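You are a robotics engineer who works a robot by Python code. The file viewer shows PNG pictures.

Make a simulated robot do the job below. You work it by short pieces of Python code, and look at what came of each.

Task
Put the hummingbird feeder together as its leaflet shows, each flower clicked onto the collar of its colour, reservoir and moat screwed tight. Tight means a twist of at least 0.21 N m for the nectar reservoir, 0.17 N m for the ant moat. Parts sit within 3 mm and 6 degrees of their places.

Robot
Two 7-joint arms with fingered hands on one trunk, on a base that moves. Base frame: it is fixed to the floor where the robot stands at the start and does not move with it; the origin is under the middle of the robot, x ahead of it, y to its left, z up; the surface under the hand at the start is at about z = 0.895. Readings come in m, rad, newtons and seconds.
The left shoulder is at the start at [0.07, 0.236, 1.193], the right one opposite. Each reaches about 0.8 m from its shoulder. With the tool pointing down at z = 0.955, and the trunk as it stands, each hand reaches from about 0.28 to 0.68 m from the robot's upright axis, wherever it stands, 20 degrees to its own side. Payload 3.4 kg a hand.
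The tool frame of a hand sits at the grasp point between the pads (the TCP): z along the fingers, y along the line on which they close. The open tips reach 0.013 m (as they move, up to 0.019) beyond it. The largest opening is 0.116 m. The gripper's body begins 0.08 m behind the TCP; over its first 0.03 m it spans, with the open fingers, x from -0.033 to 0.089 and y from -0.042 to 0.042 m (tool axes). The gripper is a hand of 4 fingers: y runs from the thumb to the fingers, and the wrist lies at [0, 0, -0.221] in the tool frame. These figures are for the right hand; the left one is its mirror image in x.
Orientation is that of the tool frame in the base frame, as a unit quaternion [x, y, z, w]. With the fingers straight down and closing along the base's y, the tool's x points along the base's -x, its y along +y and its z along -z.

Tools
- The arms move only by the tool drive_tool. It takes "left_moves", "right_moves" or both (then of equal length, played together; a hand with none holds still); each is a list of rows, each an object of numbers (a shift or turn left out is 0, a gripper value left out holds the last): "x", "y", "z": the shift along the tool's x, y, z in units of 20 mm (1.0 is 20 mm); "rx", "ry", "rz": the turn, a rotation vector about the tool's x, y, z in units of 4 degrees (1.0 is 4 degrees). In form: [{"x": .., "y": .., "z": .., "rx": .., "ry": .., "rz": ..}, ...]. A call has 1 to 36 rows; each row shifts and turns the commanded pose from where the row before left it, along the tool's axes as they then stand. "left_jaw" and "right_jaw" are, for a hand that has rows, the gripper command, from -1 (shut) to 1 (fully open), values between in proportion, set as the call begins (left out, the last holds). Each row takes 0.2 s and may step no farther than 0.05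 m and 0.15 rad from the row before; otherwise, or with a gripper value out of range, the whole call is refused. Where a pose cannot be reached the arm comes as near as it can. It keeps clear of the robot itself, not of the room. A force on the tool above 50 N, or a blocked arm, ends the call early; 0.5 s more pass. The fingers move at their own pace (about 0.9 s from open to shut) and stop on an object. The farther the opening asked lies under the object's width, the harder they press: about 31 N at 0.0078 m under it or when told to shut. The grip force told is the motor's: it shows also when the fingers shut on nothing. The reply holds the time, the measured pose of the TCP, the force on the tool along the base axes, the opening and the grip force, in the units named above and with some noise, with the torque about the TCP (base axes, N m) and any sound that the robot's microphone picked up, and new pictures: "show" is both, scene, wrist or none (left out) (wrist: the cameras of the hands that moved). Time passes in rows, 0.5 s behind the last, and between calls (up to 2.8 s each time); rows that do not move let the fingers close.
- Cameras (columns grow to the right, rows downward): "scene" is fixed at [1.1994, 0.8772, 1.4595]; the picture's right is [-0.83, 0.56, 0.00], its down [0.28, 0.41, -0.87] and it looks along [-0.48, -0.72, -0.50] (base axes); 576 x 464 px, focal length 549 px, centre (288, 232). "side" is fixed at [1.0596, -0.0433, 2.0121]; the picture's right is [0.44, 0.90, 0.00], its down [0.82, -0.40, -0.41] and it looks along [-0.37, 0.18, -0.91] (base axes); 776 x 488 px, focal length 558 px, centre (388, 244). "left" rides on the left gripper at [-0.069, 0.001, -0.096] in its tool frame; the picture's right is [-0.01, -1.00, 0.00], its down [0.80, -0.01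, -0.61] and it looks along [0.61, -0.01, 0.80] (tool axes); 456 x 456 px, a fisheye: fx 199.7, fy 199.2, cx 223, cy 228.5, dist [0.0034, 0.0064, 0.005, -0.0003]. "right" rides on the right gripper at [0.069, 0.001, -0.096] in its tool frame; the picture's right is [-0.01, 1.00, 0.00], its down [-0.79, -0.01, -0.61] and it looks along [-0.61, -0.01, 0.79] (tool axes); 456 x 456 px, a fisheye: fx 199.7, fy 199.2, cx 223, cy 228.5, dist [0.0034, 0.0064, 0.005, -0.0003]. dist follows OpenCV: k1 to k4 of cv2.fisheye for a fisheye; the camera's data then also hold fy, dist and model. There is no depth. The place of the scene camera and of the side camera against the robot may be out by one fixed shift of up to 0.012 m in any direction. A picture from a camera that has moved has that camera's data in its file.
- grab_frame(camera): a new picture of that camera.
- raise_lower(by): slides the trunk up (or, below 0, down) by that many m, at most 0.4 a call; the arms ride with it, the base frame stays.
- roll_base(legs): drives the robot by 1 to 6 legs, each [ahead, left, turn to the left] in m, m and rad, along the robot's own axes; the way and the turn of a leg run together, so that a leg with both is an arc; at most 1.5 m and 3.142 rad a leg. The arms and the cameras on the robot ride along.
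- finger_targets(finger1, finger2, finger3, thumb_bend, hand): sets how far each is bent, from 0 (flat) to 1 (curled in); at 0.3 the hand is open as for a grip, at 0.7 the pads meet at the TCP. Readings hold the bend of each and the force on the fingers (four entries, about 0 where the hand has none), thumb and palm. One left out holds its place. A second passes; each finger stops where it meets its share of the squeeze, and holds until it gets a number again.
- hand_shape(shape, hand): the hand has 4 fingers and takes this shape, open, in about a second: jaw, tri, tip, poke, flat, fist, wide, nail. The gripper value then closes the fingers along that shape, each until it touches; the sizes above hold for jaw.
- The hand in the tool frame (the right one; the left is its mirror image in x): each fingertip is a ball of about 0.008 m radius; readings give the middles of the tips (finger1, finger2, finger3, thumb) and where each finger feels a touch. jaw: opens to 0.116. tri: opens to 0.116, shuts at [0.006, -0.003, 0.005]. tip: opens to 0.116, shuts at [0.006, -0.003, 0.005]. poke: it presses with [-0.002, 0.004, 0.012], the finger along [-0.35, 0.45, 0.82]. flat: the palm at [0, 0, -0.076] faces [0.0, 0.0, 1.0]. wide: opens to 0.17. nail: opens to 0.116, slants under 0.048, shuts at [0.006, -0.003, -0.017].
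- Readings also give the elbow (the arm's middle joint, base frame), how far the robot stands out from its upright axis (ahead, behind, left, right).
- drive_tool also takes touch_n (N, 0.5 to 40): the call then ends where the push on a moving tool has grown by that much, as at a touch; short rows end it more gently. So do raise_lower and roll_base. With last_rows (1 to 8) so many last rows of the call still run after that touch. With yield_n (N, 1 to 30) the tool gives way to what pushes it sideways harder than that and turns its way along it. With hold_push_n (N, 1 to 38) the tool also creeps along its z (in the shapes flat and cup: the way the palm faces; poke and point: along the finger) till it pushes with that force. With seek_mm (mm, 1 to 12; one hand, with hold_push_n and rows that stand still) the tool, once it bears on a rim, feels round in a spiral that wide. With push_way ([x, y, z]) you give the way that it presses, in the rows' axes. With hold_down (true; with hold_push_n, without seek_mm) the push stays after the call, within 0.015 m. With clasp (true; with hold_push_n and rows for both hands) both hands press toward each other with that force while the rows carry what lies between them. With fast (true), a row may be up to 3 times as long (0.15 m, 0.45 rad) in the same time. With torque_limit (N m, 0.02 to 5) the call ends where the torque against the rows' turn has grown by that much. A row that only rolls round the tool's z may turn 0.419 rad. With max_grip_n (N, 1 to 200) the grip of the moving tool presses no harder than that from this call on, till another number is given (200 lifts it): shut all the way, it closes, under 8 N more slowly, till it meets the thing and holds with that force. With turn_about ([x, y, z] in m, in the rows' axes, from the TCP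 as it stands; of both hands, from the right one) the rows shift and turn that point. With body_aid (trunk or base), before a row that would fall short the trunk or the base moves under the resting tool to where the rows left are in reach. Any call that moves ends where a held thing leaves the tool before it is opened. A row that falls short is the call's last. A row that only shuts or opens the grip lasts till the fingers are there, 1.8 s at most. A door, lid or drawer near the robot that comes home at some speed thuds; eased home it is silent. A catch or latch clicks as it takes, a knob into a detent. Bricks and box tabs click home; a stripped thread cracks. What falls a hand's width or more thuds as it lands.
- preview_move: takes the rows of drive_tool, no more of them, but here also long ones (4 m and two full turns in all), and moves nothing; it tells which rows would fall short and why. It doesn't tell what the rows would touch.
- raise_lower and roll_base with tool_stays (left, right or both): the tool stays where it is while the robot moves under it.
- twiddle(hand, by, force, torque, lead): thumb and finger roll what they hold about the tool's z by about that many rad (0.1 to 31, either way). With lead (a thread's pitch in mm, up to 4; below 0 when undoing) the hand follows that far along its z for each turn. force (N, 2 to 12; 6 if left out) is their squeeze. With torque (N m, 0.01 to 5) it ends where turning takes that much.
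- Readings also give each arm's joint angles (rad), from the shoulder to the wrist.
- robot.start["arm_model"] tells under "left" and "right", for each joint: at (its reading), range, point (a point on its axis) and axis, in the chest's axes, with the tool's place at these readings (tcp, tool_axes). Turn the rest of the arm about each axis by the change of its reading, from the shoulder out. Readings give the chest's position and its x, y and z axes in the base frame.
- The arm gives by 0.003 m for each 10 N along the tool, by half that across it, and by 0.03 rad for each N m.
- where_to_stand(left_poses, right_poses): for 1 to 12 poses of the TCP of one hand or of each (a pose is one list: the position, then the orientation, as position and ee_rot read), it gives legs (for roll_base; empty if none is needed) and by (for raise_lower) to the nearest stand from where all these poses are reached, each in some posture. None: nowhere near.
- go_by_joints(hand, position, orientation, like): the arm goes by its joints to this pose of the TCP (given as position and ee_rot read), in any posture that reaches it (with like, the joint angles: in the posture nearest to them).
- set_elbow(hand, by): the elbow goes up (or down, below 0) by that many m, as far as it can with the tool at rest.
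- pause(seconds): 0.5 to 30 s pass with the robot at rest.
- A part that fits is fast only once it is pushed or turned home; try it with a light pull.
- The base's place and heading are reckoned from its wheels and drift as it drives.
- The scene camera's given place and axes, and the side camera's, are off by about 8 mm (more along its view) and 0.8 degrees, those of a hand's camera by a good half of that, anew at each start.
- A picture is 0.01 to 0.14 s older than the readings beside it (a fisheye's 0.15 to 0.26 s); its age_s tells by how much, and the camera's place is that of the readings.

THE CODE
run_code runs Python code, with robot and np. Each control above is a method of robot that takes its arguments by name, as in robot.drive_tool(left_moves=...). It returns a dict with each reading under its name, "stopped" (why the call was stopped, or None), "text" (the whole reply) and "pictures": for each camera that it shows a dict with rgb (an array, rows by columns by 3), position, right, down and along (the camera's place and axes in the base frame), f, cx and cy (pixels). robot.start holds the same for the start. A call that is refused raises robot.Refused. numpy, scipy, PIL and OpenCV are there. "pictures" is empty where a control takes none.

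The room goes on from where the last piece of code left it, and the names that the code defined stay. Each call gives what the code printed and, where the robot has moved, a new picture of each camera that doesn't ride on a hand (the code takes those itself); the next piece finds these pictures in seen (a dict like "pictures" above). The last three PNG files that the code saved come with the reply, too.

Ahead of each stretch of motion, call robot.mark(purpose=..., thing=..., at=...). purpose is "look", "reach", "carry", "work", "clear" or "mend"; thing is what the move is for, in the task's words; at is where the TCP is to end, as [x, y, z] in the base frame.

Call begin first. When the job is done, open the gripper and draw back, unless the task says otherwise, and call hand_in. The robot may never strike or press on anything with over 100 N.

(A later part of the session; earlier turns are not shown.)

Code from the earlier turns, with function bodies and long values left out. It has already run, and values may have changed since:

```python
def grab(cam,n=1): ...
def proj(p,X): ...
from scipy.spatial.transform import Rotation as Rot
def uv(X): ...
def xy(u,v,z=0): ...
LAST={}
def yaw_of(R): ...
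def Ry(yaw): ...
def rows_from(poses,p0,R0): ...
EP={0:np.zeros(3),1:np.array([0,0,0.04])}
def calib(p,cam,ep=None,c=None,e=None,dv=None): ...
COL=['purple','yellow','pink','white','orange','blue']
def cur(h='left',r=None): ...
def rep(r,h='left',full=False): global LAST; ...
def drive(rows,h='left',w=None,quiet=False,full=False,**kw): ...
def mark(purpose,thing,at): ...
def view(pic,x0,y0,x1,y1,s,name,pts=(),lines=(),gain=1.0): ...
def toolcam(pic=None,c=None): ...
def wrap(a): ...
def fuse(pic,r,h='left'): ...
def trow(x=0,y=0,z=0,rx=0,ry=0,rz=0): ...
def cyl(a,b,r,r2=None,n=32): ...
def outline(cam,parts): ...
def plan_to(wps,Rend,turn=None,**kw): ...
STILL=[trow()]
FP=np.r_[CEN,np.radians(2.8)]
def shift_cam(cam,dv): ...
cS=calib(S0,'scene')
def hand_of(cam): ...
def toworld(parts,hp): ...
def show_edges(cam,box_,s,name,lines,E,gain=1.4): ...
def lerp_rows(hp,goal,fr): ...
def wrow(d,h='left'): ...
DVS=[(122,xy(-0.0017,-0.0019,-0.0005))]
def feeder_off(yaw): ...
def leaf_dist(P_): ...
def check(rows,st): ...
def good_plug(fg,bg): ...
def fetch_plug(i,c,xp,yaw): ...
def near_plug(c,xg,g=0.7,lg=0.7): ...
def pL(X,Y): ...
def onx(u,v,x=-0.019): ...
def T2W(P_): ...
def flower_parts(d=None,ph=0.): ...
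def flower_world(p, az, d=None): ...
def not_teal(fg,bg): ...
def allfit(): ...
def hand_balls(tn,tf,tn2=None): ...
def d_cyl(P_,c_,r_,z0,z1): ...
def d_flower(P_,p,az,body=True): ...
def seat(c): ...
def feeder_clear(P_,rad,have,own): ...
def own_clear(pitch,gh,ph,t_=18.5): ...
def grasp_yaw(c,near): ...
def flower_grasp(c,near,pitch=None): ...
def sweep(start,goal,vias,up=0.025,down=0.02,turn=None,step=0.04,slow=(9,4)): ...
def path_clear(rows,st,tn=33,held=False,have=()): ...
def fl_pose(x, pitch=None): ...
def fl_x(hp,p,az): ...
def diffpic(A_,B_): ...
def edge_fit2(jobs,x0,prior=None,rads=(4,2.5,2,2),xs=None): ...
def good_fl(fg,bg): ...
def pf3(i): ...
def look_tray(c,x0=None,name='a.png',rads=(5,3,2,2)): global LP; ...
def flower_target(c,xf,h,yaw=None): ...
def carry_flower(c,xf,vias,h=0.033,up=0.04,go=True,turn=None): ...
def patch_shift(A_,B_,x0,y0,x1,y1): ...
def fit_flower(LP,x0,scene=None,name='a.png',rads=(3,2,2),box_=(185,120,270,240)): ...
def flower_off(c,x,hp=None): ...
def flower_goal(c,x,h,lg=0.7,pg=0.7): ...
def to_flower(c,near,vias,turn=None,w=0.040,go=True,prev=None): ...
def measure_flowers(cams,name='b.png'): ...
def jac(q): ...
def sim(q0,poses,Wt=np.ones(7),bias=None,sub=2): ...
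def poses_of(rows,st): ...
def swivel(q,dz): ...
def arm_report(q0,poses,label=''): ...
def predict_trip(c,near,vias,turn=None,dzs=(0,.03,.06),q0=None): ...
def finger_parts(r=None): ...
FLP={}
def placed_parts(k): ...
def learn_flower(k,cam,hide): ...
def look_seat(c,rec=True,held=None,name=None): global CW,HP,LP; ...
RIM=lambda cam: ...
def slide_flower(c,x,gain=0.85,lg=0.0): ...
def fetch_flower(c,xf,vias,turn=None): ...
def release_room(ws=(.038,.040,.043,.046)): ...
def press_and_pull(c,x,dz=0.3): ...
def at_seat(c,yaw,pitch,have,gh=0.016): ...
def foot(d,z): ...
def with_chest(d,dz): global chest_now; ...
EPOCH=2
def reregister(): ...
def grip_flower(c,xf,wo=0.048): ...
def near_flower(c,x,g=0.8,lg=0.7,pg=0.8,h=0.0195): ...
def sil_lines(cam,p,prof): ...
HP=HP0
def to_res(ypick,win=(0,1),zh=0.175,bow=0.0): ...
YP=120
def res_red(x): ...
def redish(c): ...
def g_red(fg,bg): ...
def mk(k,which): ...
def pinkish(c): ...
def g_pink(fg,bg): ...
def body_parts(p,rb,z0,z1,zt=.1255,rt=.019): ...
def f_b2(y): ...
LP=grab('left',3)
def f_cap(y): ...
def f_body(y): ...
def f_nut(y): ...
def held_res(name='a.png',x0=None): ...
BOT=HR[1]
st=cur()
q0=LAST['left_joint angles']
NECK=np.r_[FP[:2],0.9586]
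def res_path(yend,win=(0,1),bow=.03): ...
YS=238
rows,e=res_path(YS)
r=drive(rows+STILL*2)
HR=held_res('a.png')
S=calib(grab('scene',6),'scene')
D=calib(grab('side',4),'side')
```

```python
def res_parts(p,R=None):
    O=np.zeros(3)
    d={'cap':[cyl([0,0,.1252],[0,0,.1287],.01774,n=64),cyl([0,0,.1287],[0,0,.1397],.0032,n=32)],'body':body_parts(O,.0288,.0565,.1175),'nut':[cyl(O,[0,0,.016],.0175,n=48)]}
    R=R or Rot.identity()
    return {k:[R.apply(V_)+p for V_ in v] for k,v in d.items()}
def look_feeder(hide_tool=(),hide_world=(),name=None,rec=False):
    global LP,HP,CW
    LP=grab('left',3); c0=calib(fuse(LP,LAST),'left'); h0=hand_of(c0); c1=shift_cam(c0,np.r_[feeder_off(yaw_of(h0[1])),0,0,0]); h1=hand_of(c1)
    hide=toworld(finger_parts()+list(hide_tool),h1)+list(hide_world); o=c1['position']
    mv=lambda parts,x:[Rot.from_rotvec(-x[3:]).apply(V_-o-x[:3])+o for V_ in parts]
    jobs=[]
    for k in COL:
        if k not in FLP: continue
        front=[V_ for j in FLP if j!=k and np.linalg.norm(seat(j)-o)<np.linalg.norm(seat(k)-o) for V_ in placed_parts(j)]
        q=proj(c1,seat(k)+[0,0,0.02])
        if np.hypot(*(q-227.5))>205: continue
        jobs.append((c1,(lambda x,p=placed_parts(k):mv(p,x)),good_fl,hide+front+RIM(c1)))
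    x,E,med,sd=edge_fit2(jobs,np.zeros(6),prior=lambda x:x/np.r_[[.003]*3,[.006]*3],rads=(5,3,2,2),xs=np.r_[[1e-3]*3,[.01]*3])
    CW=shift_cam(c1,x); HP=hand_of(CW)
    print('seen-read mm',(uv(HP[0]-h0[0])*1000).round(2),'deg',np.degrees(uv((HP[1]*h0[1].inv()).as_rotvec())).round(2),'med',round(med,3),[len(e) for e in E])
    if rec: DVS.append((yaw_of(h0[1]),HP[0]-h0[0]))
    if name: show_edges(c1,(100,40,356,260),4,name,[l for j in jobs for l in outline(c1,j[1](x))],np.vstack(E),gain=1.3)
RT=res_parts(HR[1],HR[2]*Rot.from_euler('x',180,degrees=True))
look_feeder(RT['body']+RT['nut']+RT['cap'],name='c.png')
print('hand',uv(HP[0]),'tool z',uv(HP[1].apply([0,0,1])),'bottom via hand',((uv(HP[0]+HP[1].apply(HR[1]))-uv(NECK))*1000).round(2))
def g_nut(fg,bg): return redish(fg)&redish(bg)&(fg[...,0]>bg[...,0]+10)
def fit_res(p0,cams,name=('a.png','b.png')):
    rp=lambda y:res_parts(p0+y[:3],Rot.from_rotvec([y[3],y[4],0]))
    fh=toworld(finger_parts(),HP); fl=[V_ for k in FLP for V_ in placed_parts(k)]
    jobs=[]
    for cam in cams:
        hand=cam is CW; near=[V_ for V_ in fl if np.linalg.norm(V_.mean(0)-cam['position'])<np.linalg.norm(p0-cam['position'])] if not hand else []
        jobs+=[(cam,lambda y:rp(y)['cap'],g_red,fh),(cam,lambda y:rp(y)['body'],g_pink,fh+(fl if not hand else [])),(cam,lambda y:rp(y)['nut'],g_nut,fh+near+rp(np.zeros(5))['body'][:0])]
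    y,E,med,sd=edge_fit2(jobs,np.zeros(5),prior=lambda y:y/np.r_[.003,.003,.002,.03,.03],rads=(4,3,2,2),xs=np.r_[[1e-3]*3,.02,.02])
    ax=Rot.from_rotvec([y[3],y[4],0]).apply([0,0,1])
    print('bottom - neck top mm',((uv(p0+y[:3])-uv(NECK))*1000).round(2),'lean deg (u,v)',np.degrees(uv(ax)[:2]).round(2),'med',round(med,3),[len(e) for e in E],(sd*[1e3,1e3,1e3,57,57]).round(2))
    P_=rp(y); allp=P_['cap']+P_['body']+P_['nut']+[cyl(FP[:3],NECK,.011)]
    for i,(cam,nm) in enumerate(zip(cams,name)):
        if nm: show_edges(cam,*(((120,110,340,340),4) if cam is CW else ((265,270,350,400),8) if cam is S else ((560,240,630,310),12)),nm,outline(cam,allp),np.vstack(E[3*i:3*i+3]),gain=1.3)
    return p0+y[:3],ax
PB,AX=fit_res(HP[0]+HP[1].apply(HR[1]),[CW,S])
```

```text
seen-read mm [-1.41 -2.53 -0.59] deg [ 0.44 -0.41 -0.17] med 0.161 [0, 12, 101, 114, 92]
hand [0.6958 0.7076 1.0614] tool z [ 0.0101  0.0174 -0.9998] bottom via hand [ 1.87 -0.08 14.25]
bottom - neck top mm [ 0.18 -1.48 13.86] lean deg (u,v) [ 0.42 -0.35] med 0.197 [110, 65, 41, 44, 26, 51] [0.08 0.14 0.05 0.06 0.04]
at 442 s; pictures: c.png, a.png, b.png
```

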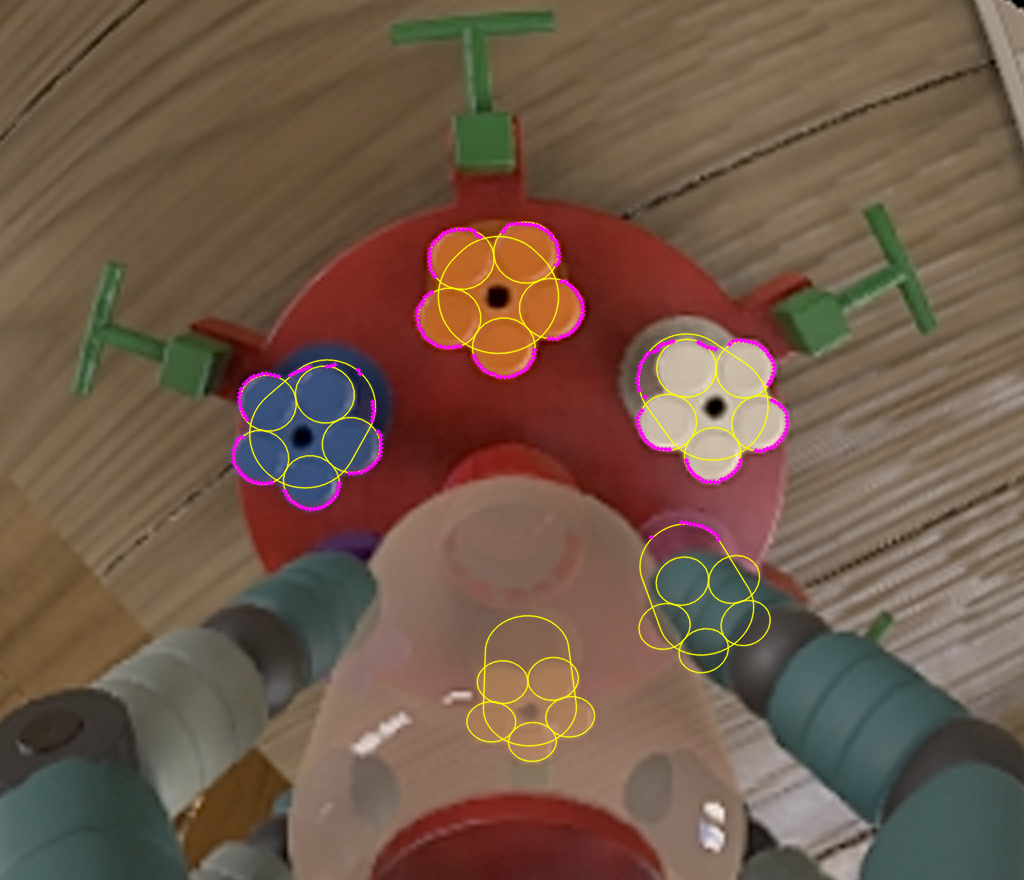

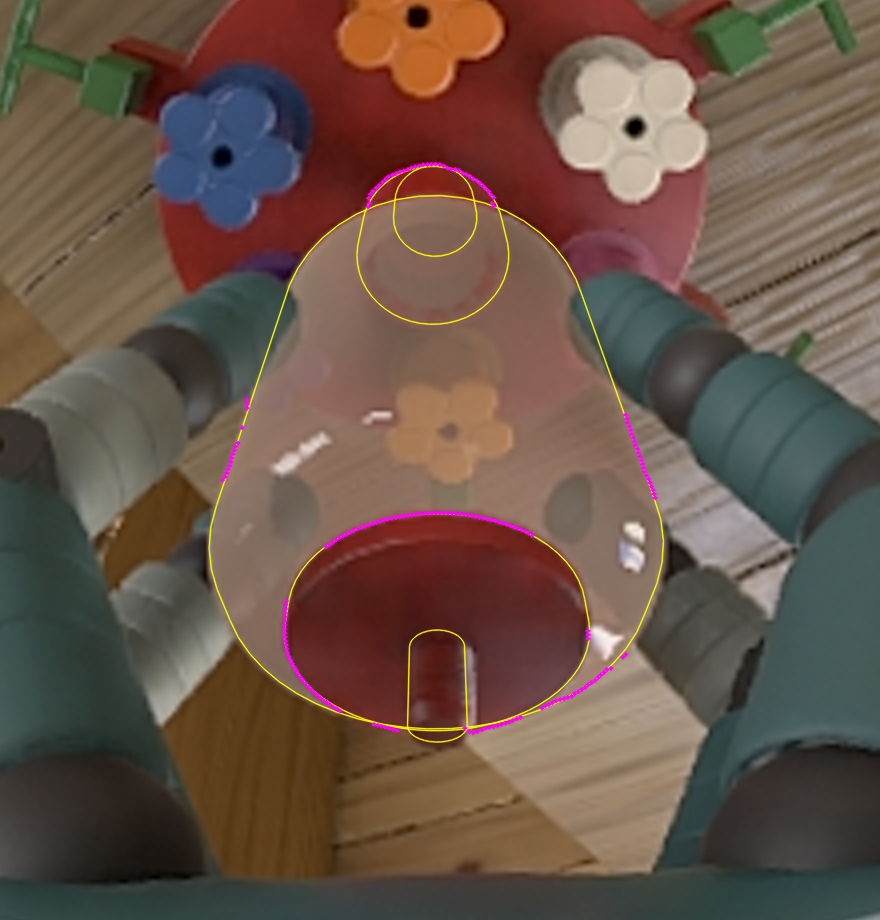

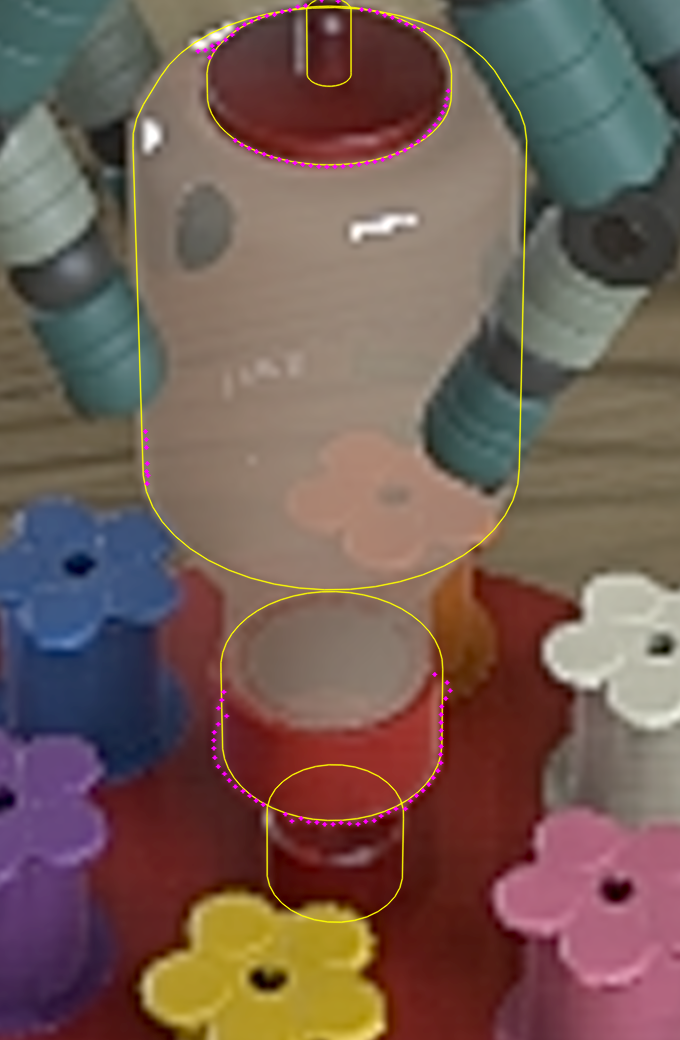

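```python
st=cur()
Rv=Ry(yaw_of(st[1])); dR=Rot.from_rotvec((Rv*st[1].inv()).as_rotvec()*0.8)   # world turn to stand the tool upright
b_after=HP[0]+dR.apply(PB-HP[0])
d=(NECK+[0,0,.002]-b_after)*[.85,.85,1]
print('shift',(uv(d)*1000).round(2),'turn',np.degrees(uv(dR.as_rotvec())).round(2))
rows=lerp_rows(st,(st[0]+d,dR*st[1]),[(.7,.45),(1,.85),(1,1)])
r=drive(rows+STILL*2)
look_feeder(RT['body']+RT['nut']+RT['cap'])
S=calib(grab('scene',6),'scene'); D=calib(grab('side',6),'side')
print('hand',((uv(HP[0])-uv(NECK))*1000).round(2),'tool z',uv(HP[1].apply([0,0,1])))
PB,AX=fit_res(HP[0]+HP[1].apply(HR[1]+[-.001,0,0]),[CW,S,D],('a.png','b.png','c.png'))
```

```text
shift [ -0.     1.85 -11.86] turn [-0.44  0.11 -0.  ]
t=443.7 stop=None uv=[0.697  0.7125 1.0501] yaw=-122.3 tilt=0.1 F=[0.0, -0.6, -0.7] T=[0.01, 0.02, -0.02] w=0.041 gf=20.3 ff=[21.1, 21.6, 22.0, 0.1, 21.8, 0.0]
   q [0.565, 1.869, -1.267, 1.302, -1.08, 1.019, 2.73] elbow [0.424 0.73  1.42 ] chest z 1.3696
    {'left_mean force': [-0.24, -0.23, -0.67], 'left_touch': [[-0.0154, 0.0244, 0.0039], [0.0159, 0.024, 0.0048], [0.0165, -0.0244, 0.0043], [-0.0159, -0.0232, 0.0039]], 'right_mean force': [0.03, -0.05, 0.16], "left joints allow a turn about the tool's z of": [5.76, -0.349]}
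seen-read mm [-0.41 -1.97 -1.48] deg [-0.   -0.1  -0.19] med 0.147 [0, 0, 101, 125, 95]
hand [ 2.37  0.28 90.25] tool z [-0.0001  0.0005 -1.    ]
bottom - neck top mm [ 1.48 -0.56  1.92] lean deg (u,v) [0.33 0.57] med 0.138 [115, 56, 29, 44, 0, 41, 0, 0, 14] [0.11 0.1  0.04 0.05 0.05]
at 444 s; pictures: scene, side, a.png, b.png, c.png
```

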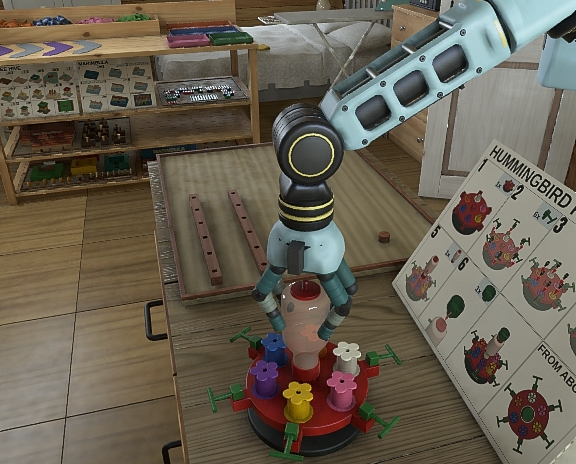

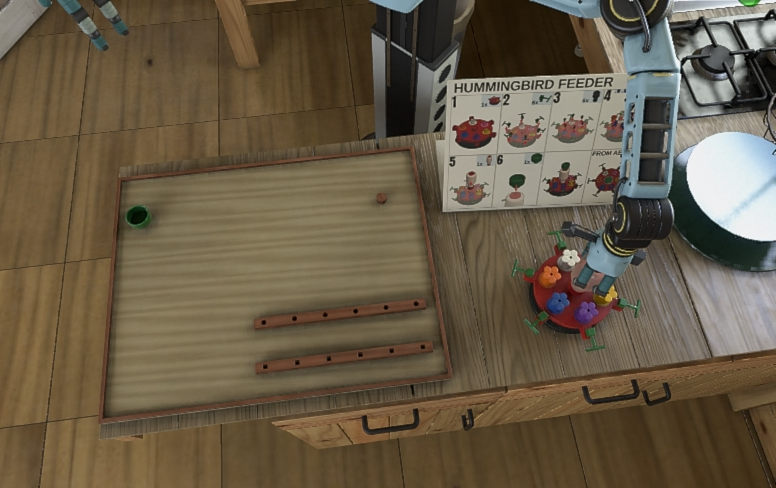

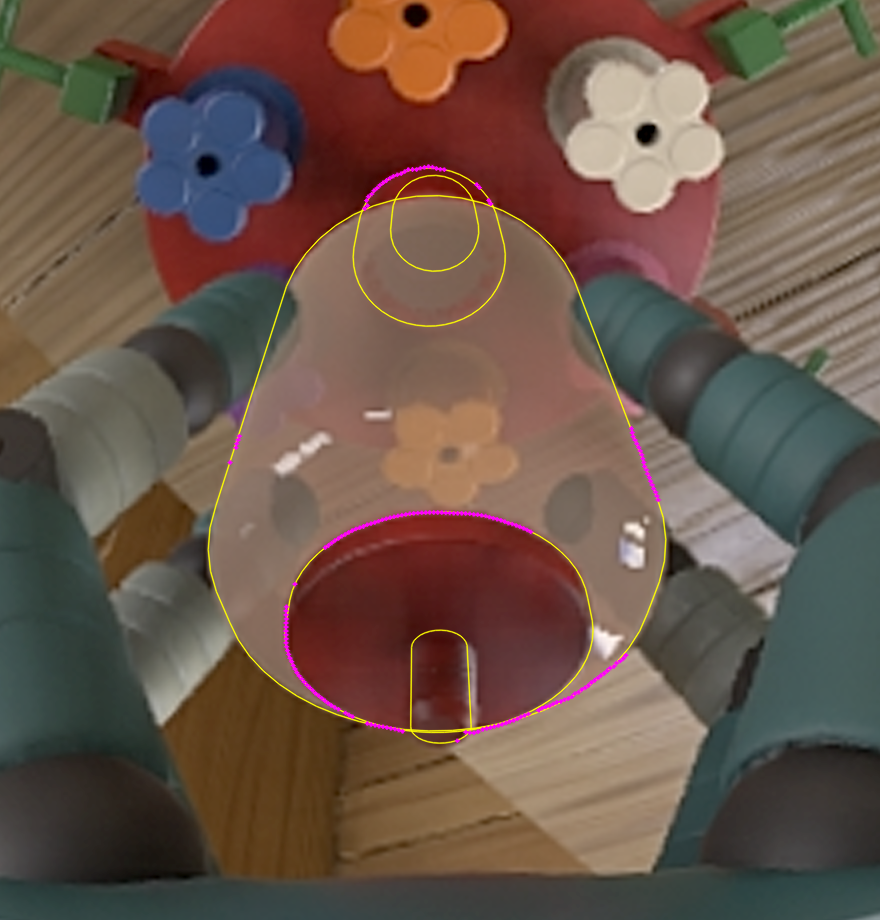

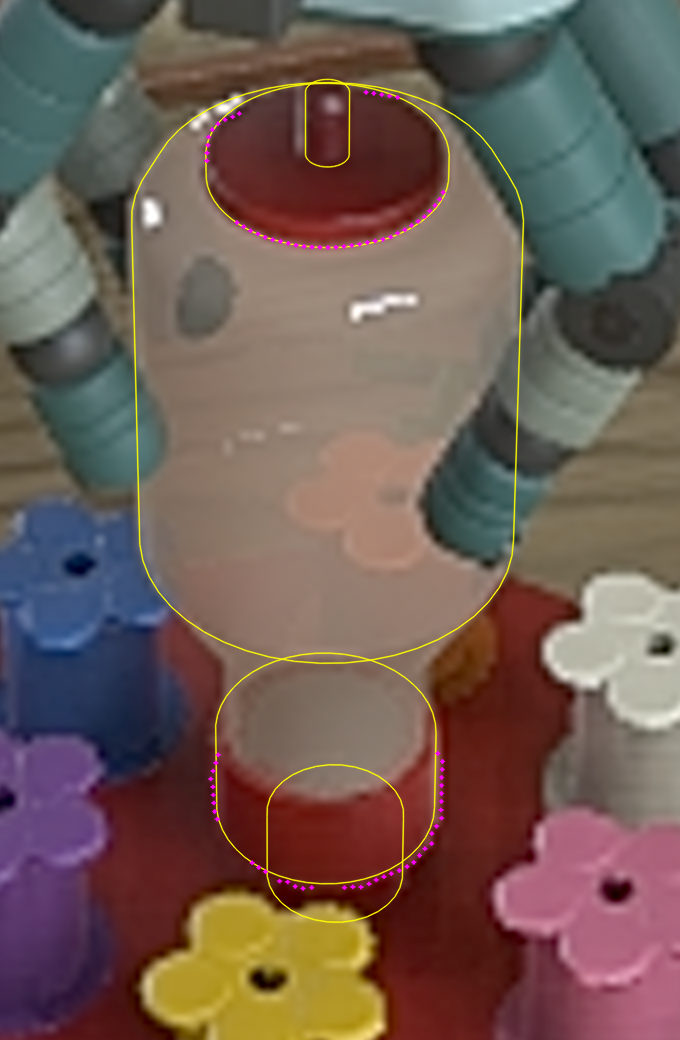

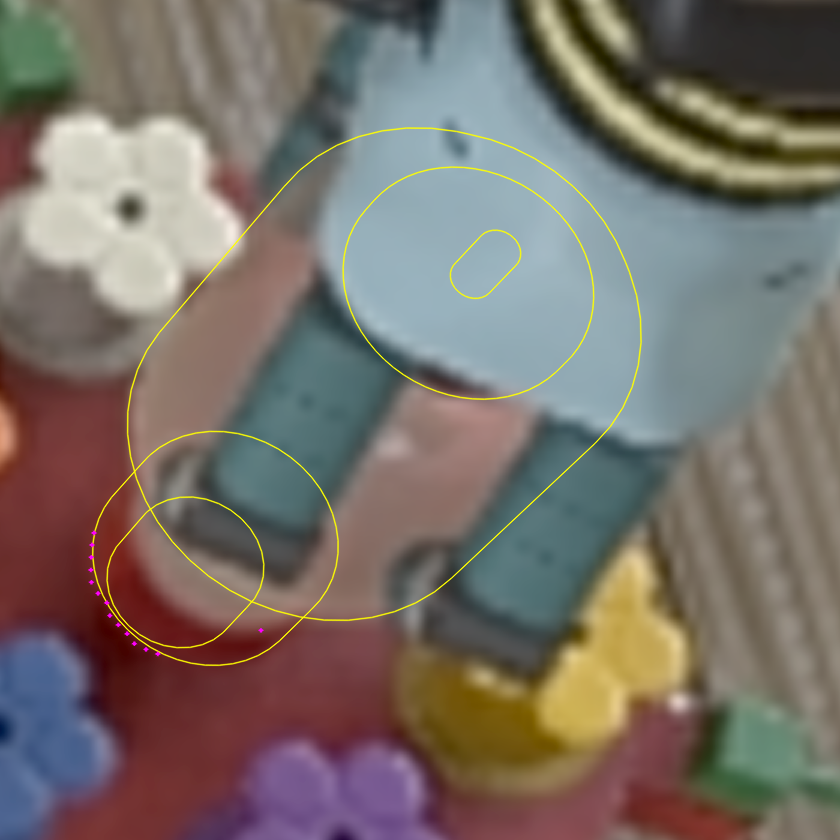

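```python
mark('work','nectar reservoir',NECK+[0,0,.085])
d=(xy(-0.0015,0.0003,0)-xy(0,0,0))*1000
z0=cur()[0][2]
r=drive([wrow(d+[0,0,-1.0])]+STILL*5,hold_push_n=4)
print('sank mm',round((z0-cur()[0][2])*1000,1))
S=calib(grab('scene',6),'scene')
look_feeder(RT['body']+RT['nut']+RT['cap'])
print('hand',((uv(HP[0])-uv(NECK))*1000).round(2),'tool z',uv(HP[1].apply([0,0,1])))
PB,AX=fit_res(HP[0]+HP[1].apply(HR[1]+[-.001,0,0]),[CW,S],('a.png','b.png'))
```

```text
t=445.5 stop=None uv=[0.6956 0.7122 1.0455] yaw=-122.3 tilt=0.2 F=[-3.0, -0.9, 3.8] T=[-0.05, -0.04, -0.05] w=0.0411 gf=20.1 ff=[21.7, 21.0, 22.0, 0.0, 22.5, 0.1]
   q [0.562, 1.862, -1.278, 1.299, -1.077, 1.004, 2.726] elbow [0.428 0.728 1.419] chest z 1.3696
    {'left_mean force': [-1.45, -0.62, 1.51], 'left_touch': [[-0.0154, 0.0237, 0.004], [0.0157, 0.0226, 0.0031], [0.0162, -0.0238, 0.004], [-0.0161, -0.0244, 0.0034]], 'right_mean force': [0.09, 0.16, 0.04], "left joints allow a turn about the tool's z of": [5.76, -0.349]}
sank mm 4.6
seen-read mm [-0.15 -2.66 -1.41] deg [-0.01  0.04 -0.14] med 0.148 [0, 1, 101, 128, 96]
hand [ 0.43 -0.08 85.65] tool z [ 0.0019  0.0015 -1.    ]
bottom - neck top mm [-0.45 -0.6  -2.59] lean deg (u,v) [0.21 0.37] med 0.143 [114, 52, 25, 46, 19, 29] [0.17 0.14 0.04 0.06 0.08]
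at 446 s; pictures: scene, side, a.png, b.png
```

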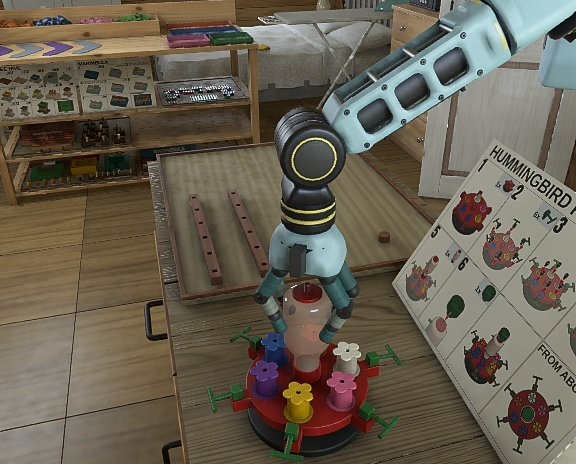

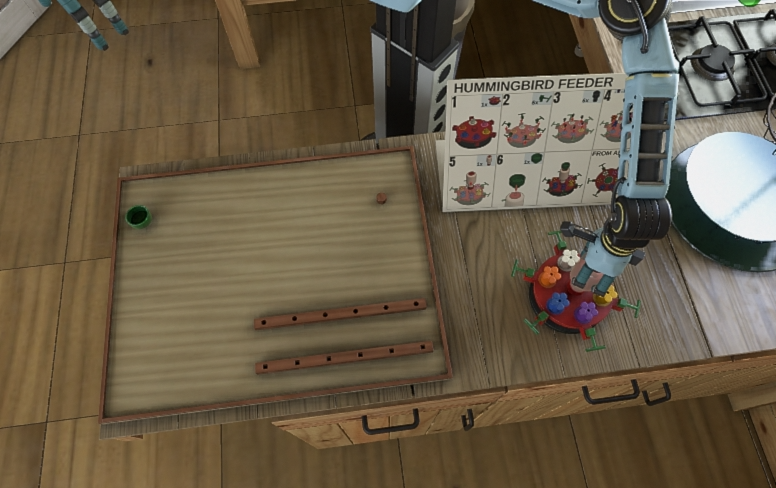

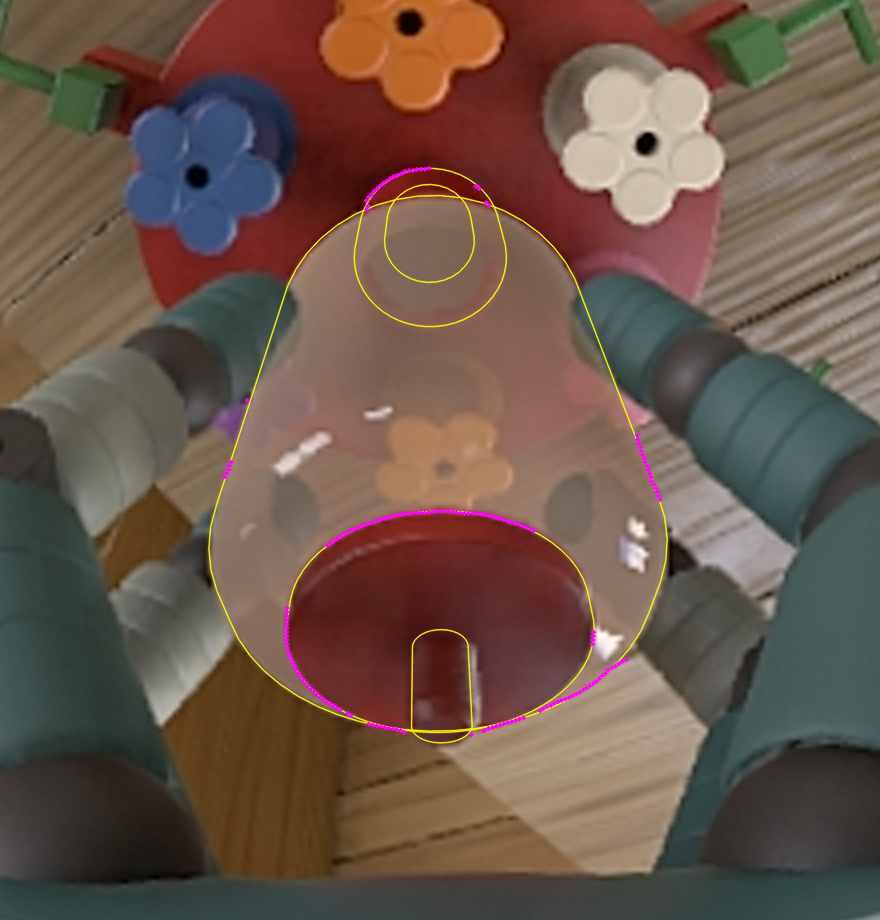

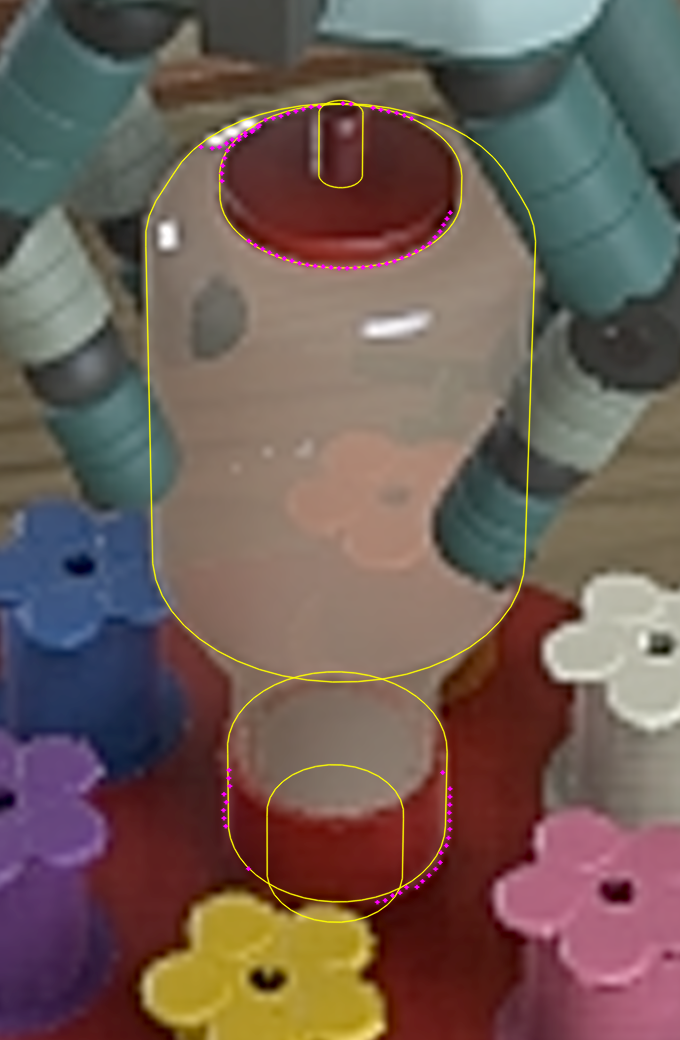

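```python
g=robot.grab_frame(camera='scene'); print([k for k in g.keys()])
def screw_rows(total,step,first=None):
    n=max(1,int(round(abs(total)/step))); rows=[trow(rz=total/n) for _ in range(n)]
    if first is not None:
        for k in 'xyz': rows[0][k]+=first[k]
    return rows
def relief(r=None,k=0.15):
    r=r or LAST; F=np.array(r.get('left_mean force',r['left_contact_force']))*[1,1,0]
    return wrow(Rot.from_euler('z',EP[EPOCH][2]).apply(F)*k)
ZS0=cur()[0][2]; TURN=0.; YPREV=yaw_of(cur()[1])
def tally(cmd):
    global TURN,YPREV
    y=yaw_of(cur()[1]); d=wrap(YPREV-y); d+=360*round((cmd-d)/360); TURN+=d; YPREV=y
    print(f'turned {d:.1f}, in all {TURN:.1f} deg; sunk {(ZS0-cur()[0][2])*1000:.2f} mm; heard',LAST.get('heard'))
r=drive(screw_rows(100,10,wrow([-.4,-.12,0]))+STILL*2,hold_push_n=4,torque_limit=0.14,max_grip_n=12); tally(100)
print(r['text'][:300])
S=calib(grab('scene',6),'scene')
look_feeder(RT['body']+RT['nut']+RT['cap'])
print('hand',((uv(HP[0])-uv(NECK))*1000).round(2),'tool z',uv(HP[1].apply([0,0,1])))
PB,AX=fit_res(HP[0]+HP[1].apply(HR[1]+[-.001,0,0]),[CW,S],('a.png','b.png'))
```

```text
['stopped', 'text', 'taken', 'pictures']
t=448.6 stop=None uv=[0.6952 0.7122 1.0447] yaw=137.6 tilt=0.4 F=[0.9, -2.7, 2.4] T=[0.0, -0.01, 0.03] w=0.0416 gf=11.9 ff=[13.1, 14.7, 14.1, 0.0, 13.6, 0.0]
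   q [0.646, 1.854, -1.33, 1.295, -1.105, 1.028, 0.983] elbow [0.424 0.73  1.415] chest z 1.37
    {'left_mean force': [0.4, -1.94, 3.3], 'left_touch': [[-0.0152, 0.0234, 0.0035], [0.0163, 0.0234, 0.0042], [0.0156, -0.0245, 0.0035], [-0.0157, -0.0249, 0.0034]], 'right_mean force': [0.12, -0.12, -0.28], "left joints allow a turn about the tool's z of": [4.014, -2.094]}
turned 100.1, in all 100.1 deg; sunk 0.80 mm; heard None
time: 448.6
left_position: [0.8936, 0.4318, 1.0447]
left_ee_rot: [0.854, -0.52, -0.001, 0.003]
left_contact_force: [0.9, -2.7, 2.4]
left_mean force: [0.4, -1.94, 3.3]
left_wrist_torque: [0.0, -0.01, 0.03]
left_grip_width: 0.0416
left_gripper_force: 11.9
left_shape: jaw
left_bend: [0.56, 0.56, 0.56, 
seen-read mm [-1.02 -3.2  -1.68] deg [ 0.27 -0.03  0.03] med 0.145 [70, 127, 113, 24, 0]
hand [-0.09 -0.62 84.71] tool z [-0.0018  0.0001 -1.    ]
bottom - neck top mm [ 0.1   0.34 -4.8 ] lean deg (u,v) [ 0.38 -0.45] med 0.121 [84, 51, 37, 9, 10, 24] [0.12 0.1  0.09 0.05 0.05]
at 449 s; pictures: scene, side, a.png, b.png
```

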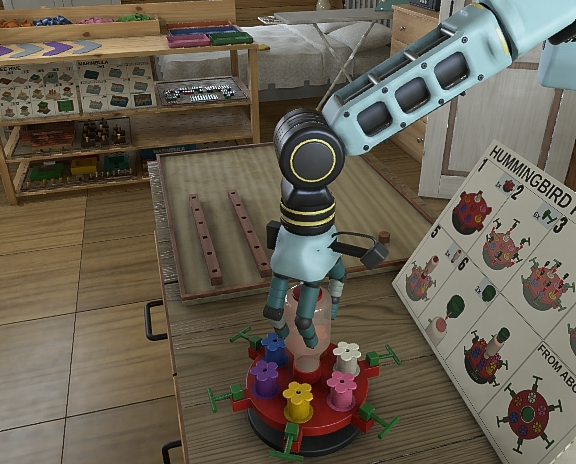

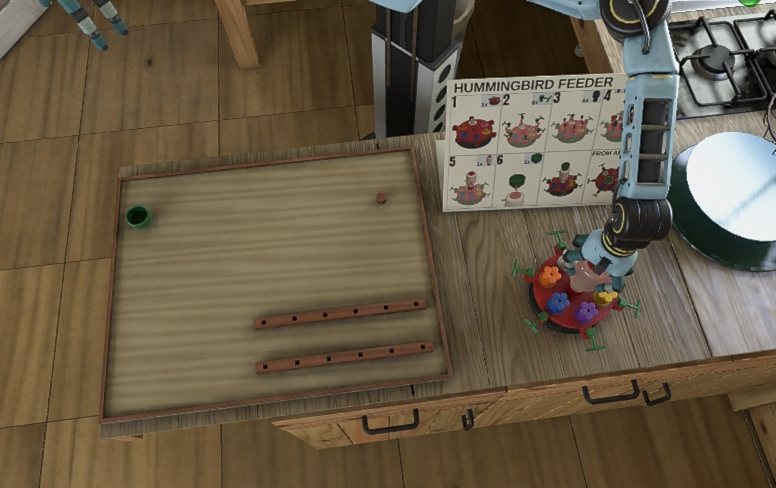

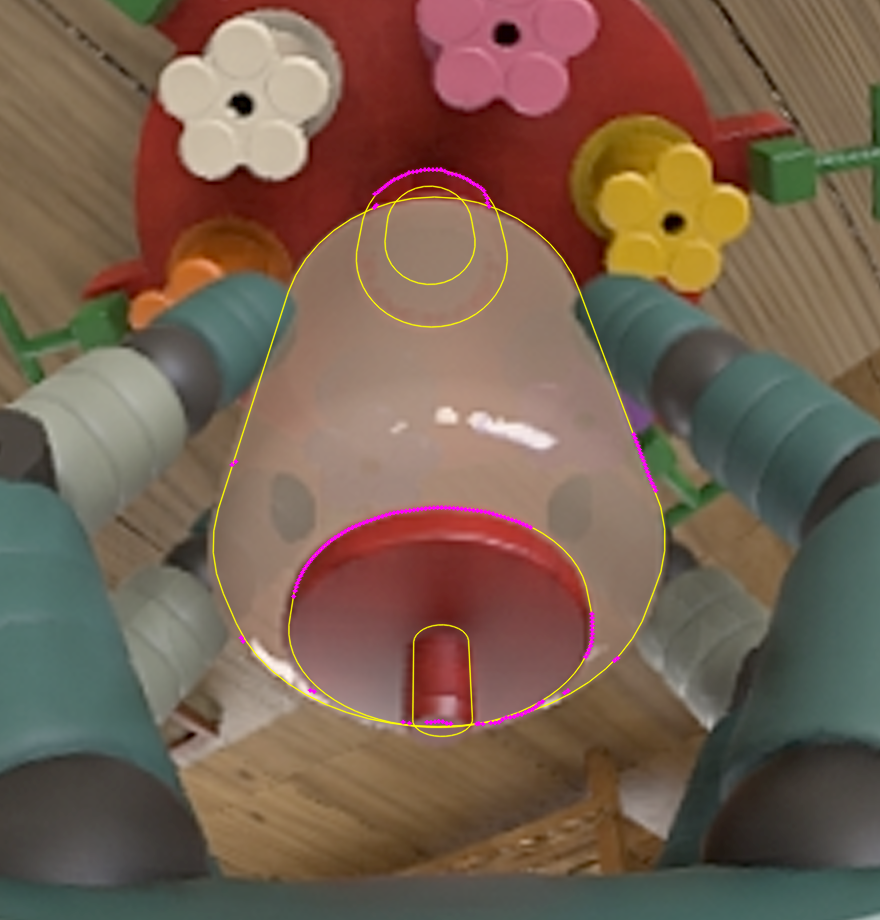

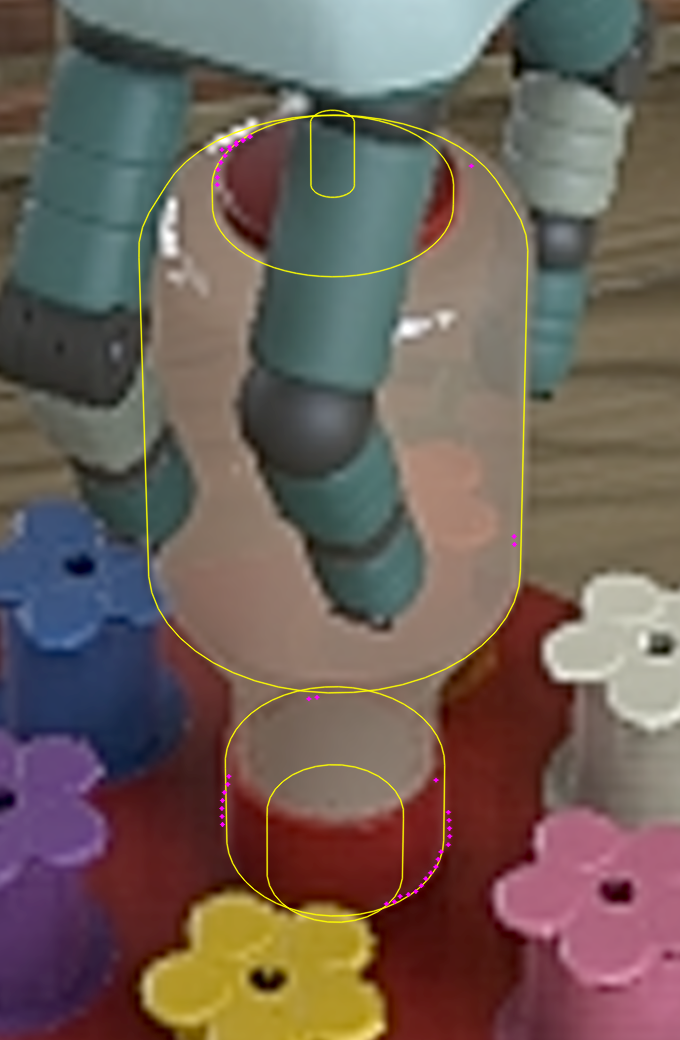

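```python
r=drive(screw_rows(220,14)+STILL*2,hold_push_n=3.5,torque_limit=0.14); tally(220)
S=calib(grab('scene',6),'scene')
view(S,265,270,350,400,8,'b.png',gain=1.3)
print(patch_shift(cS,S,420,240,570,440))
```

```text
t=452.8 stop=None uv=[0.6953 0.7123 1.0434] yaw=-82.3 tilt=0.1 F=[1.2, -1.0, 2.7] T=[0.0, -0.01, 0.01] w=0.0416 gf=11.7 ff=[13.5, 14.0, 13.2, 0.0, 14.1, 0.1]
   q [0.785, 1.847, -1.419, 1.3, -1.173, 1.052, -2.833] elbow [0.423 0.736 1.403] chest z 1.37
    {'left_mean force': [1.37, -0.23, 2.83], 'left_touch': [[-0.0159, 0.0237, 0.0045], [0.0152, 0.0234, 0.004], [0.0147, -0.0243, 0.004], [-0.0163, -0.0246, 0.0041]], 'right_mean force': [0.2, -0.17, 0.0], "left joints allow a turn about the tool's z of": [0.175, -5.934]}
turned 219.8, in all 320.0 deg; sunk 2.10 mm; heard None
(array([ 0.12, -0.04], dtype=float32), 0.996)
at 453 s; pictures: scene, side, b.png
```

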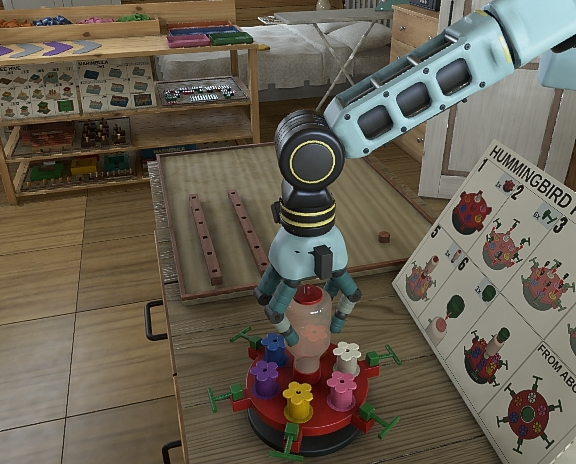

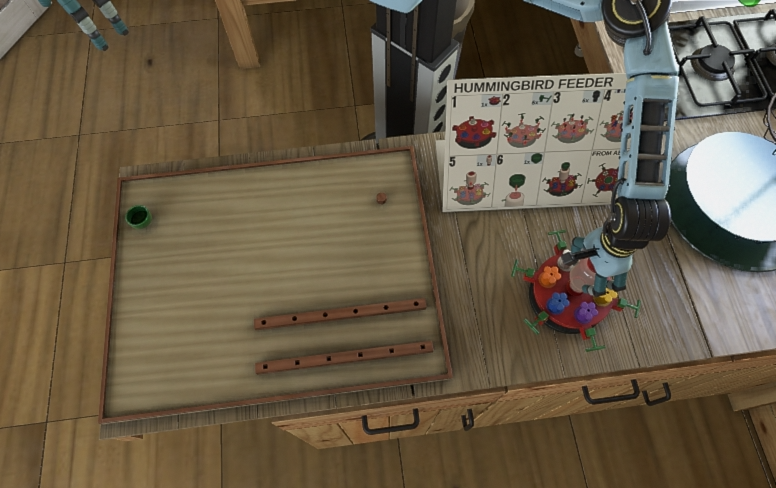

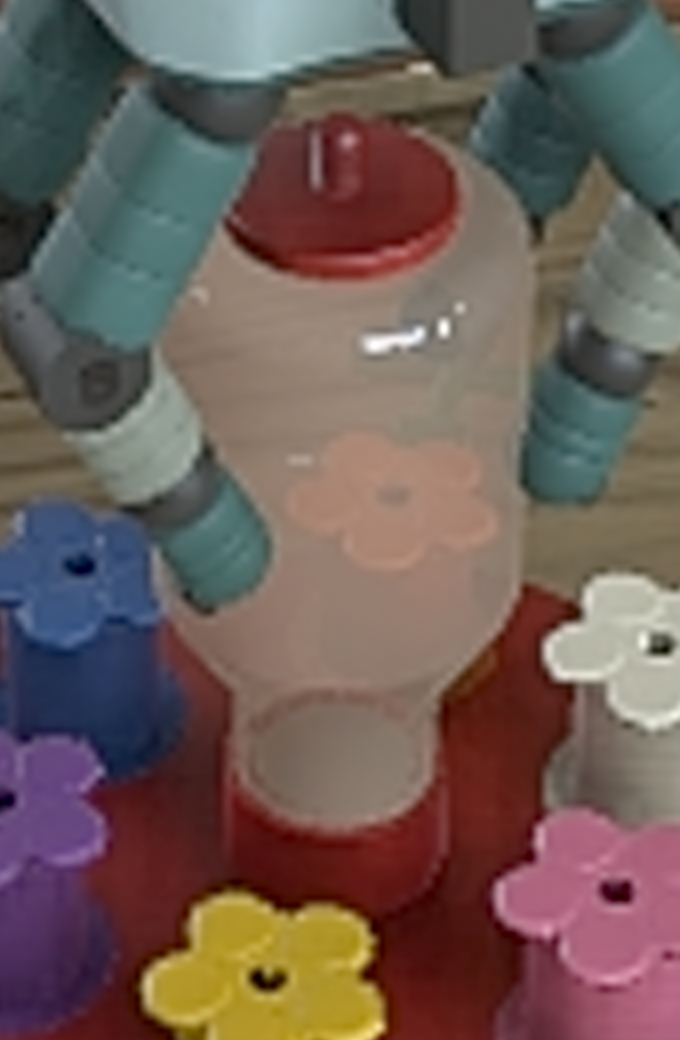

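```python
def wind_back(w_open,deg=None,up=0.0,grip=12):
    global YPREV
    j7=LAST['left_joint angles'][6]; deg=deg or np.degrees(2.86-j7)
    n=int(np.ceil((deg-12)/23.5)); rows=[trow(z=-up),trow(rz=-12)]+[trow(rz=-(deg-12)/n) for _ in range(n)]
    r=drive(rows,w=w_open); assert r['stopped'] is None
    r=drive(STILL*2,w=0.0,max_grip_n=grip); YPREV=yaw_of(cur()[1]); return r
r=wind_back(0.060,up=1.0)
print(r['left_fingertips'])
ZA=cur()[0][2]
room=np.degrees(LAST['left_joint angles'][6]+2.86)
r=drive(screw_rows(room,14)+STILL*2,hold_push_n=3,torque_limit=0.13); tally(room if r['stopped'] is None else room/2)
S=calib(grab('scene',6),'scene')
view(S,265,270,350,400,8,'b.png',gain=1.3)
```

```text
t=457.4 stop=None uv=[0.6953 0.7126 1.0438] yaw=-116.0 tilt=0.2 F=[-1.1, -0.7, -0.1] T=[0.02, 0.01, 0.0] w=0.0595 gf=0.2 ff=[0.0, 0.1, 0.0, 0.1, 0.0, 0.1]
   q [0.262, 1.899, -1.112, 1.3, -0.916, 0.932, 2.777] elbow [0.441 0.716 1.433] chest z 1.3682
    {"left joints allow a turn about the tool's z of": [5.76, -1.222]}
t=459.4 stop=None uv=[0.6951 0.7127 1.0434] yaw=-116.1 tilt=0.2 F=[-0.7, 1.4, 0.2] T=[-0.05, -0.02, -0.04] w=0.0422 gf=12.0 ff=[10.3, 9.4, 10.1, 0.0, 10.7, 0.0]
   q [0.262, 1.899, -1.114, 1.3, -0.916, 0.93, 2.775] elbow [0.441 0.716 1.433] chest z 1.3682
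    {'left_mean force': [-0.7, 0.32, -0.06], 'left_touch': [[-0.0158, 0.0254, 0.0035], [0.0163, 0.0249, 0.0036], [0.0146, -0.024, 0.0042], [-0.0156, -0.0243, 0.0033]], 'right_mean force': [-0.13, -0.02, -0.1], "left joints allow a turn about the tool's z of": [5.76, -1.222]}
[[-0.019, 0.0291, 0.0048], [0.019, 0.0278, 0.0046], [0.0183, -0.028, 0.0042], [-0.0184, -0.0284, 0.0044]]
t=465.1 stop=None uv=[0.6947 0.7131 1.0397] yaw=-79.4 tilt=0.4 F=[-0.8, 2.1, 3.4] T=[-0.04, 0.03, 0.08] w=0.0416 gf=11.9 ff=[10.7, 12.1, 11.2, 0.1, 12.1, 0.1]
   q [0.661, 1.845, -1.342, 1.292, -1.124, 1.028, -2.794] elbow [0.426 0.728 1.41 ] chest z 1.3669
    {'left_mean force': [-0.42, 1.57, 2.64], 'left_touch': [[-0.0151, 0.0247, 0.0041], [0.0155, 0.0241, 0.0039], [0.015, -0.0239, 0.0038], [-0.0156, -0.0242, 0.0045]], 'right_mean force': [0.22, -0.09, 0.09], "left joints allow a turn about the tool's z of": [0.175, -6.283]}
turned 323.3, in all 643.3 deg; sunk 5.80 mm; heard None
at 465 s; pictures: scene, side, b.png
```

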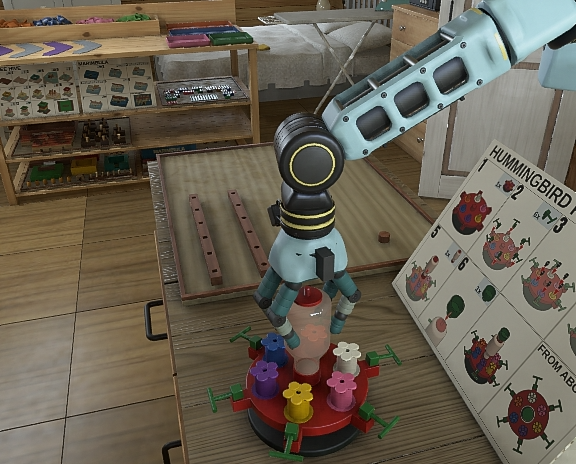

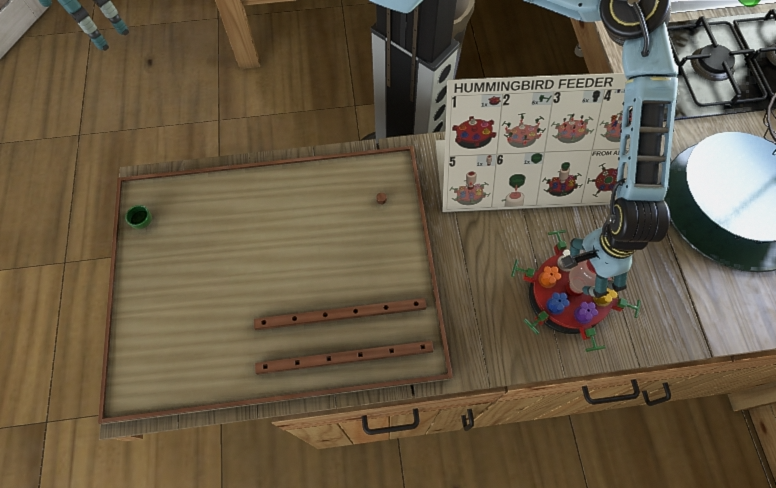

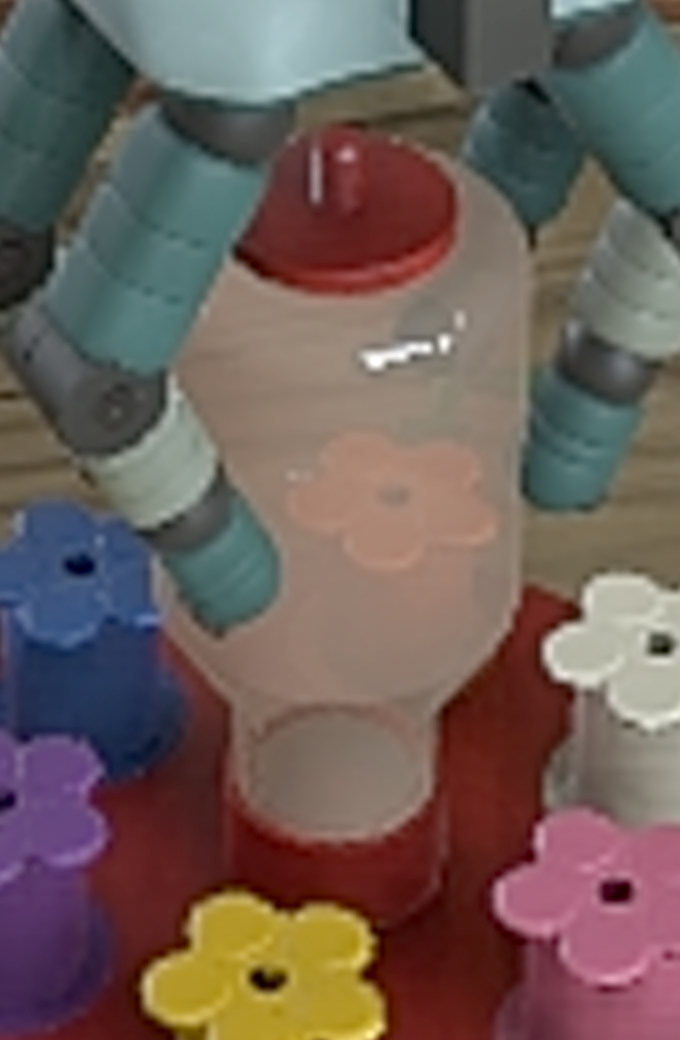

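```python
def torque_now(n=3):
    T=[]
    for i in range(n):
        r=robot.pause(seconds=0.5); T.append(r['left_wrist_torque'][2])
    rep(r); print('Tz',T,'mean',round(np.mean(T),3)); return np.mean(T)
torque_now(3)
look_feeder(RT['body']+RT['nut']+RT['cap'])
print('hand',((uv(HP[0])-uv(NECK))*1000).round(2),'tool z',uv(HP[1].apply([0,0,1])))
PB,AX=fit_res(NECK-[0,0,.007],[CW,S],('a.png','b.png'))
```

```text
t=466.6 stop=None uv=[0.6947 0.7131 1.0397] yaw=-79.4 tilt=0.4 F=[0.3, 1.8, 2.4] T=[-0.01, 0.02, 0.03] w=0.0416 gf=11.8 ff=[10.6, 12.0, 11.2, 0.1, 12.0, 0.1]
   q [0.661, 1.843, -1.342, 1.292, -1.124, 1.03, -2.794] elbow [0.426 0.728 1.41 ] chest z 1.3669
    {'left_mean force': [-0.09, 1.72, 3.04], 'left_touch': [[-0.0146, 0.0246, 0.0035], [0.0161, 0.024, 0.0048], [0.0151, -0.0243, 0.0039], [-0.0169, -0.0238, 0.0039]], 'right_mean force': [0.15, -0.36, 0.21]}
Tz [0.05, 0.04, 0.03] mean 0.04
seen-read mm [ 0.05 -2.78 -1.2 ] deg [ 0.06  0.3  -0.04] med 0.154 [6, 0, 44, 108, 128]
hand [ 0.22  0.11 80.24] tool z [-0.0111  0.0025 -0.9999]
bottom - neck top mm [-0.14 -0.45 -8.07] lean deg (u,v) [0.13 0.18] med 0.131 [72, 91, 34, 23, 4, 12] [0.13 0.08 0.05 0.04 0.06]
at 467 s; pictures: scene, side, a.png, b.png
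```

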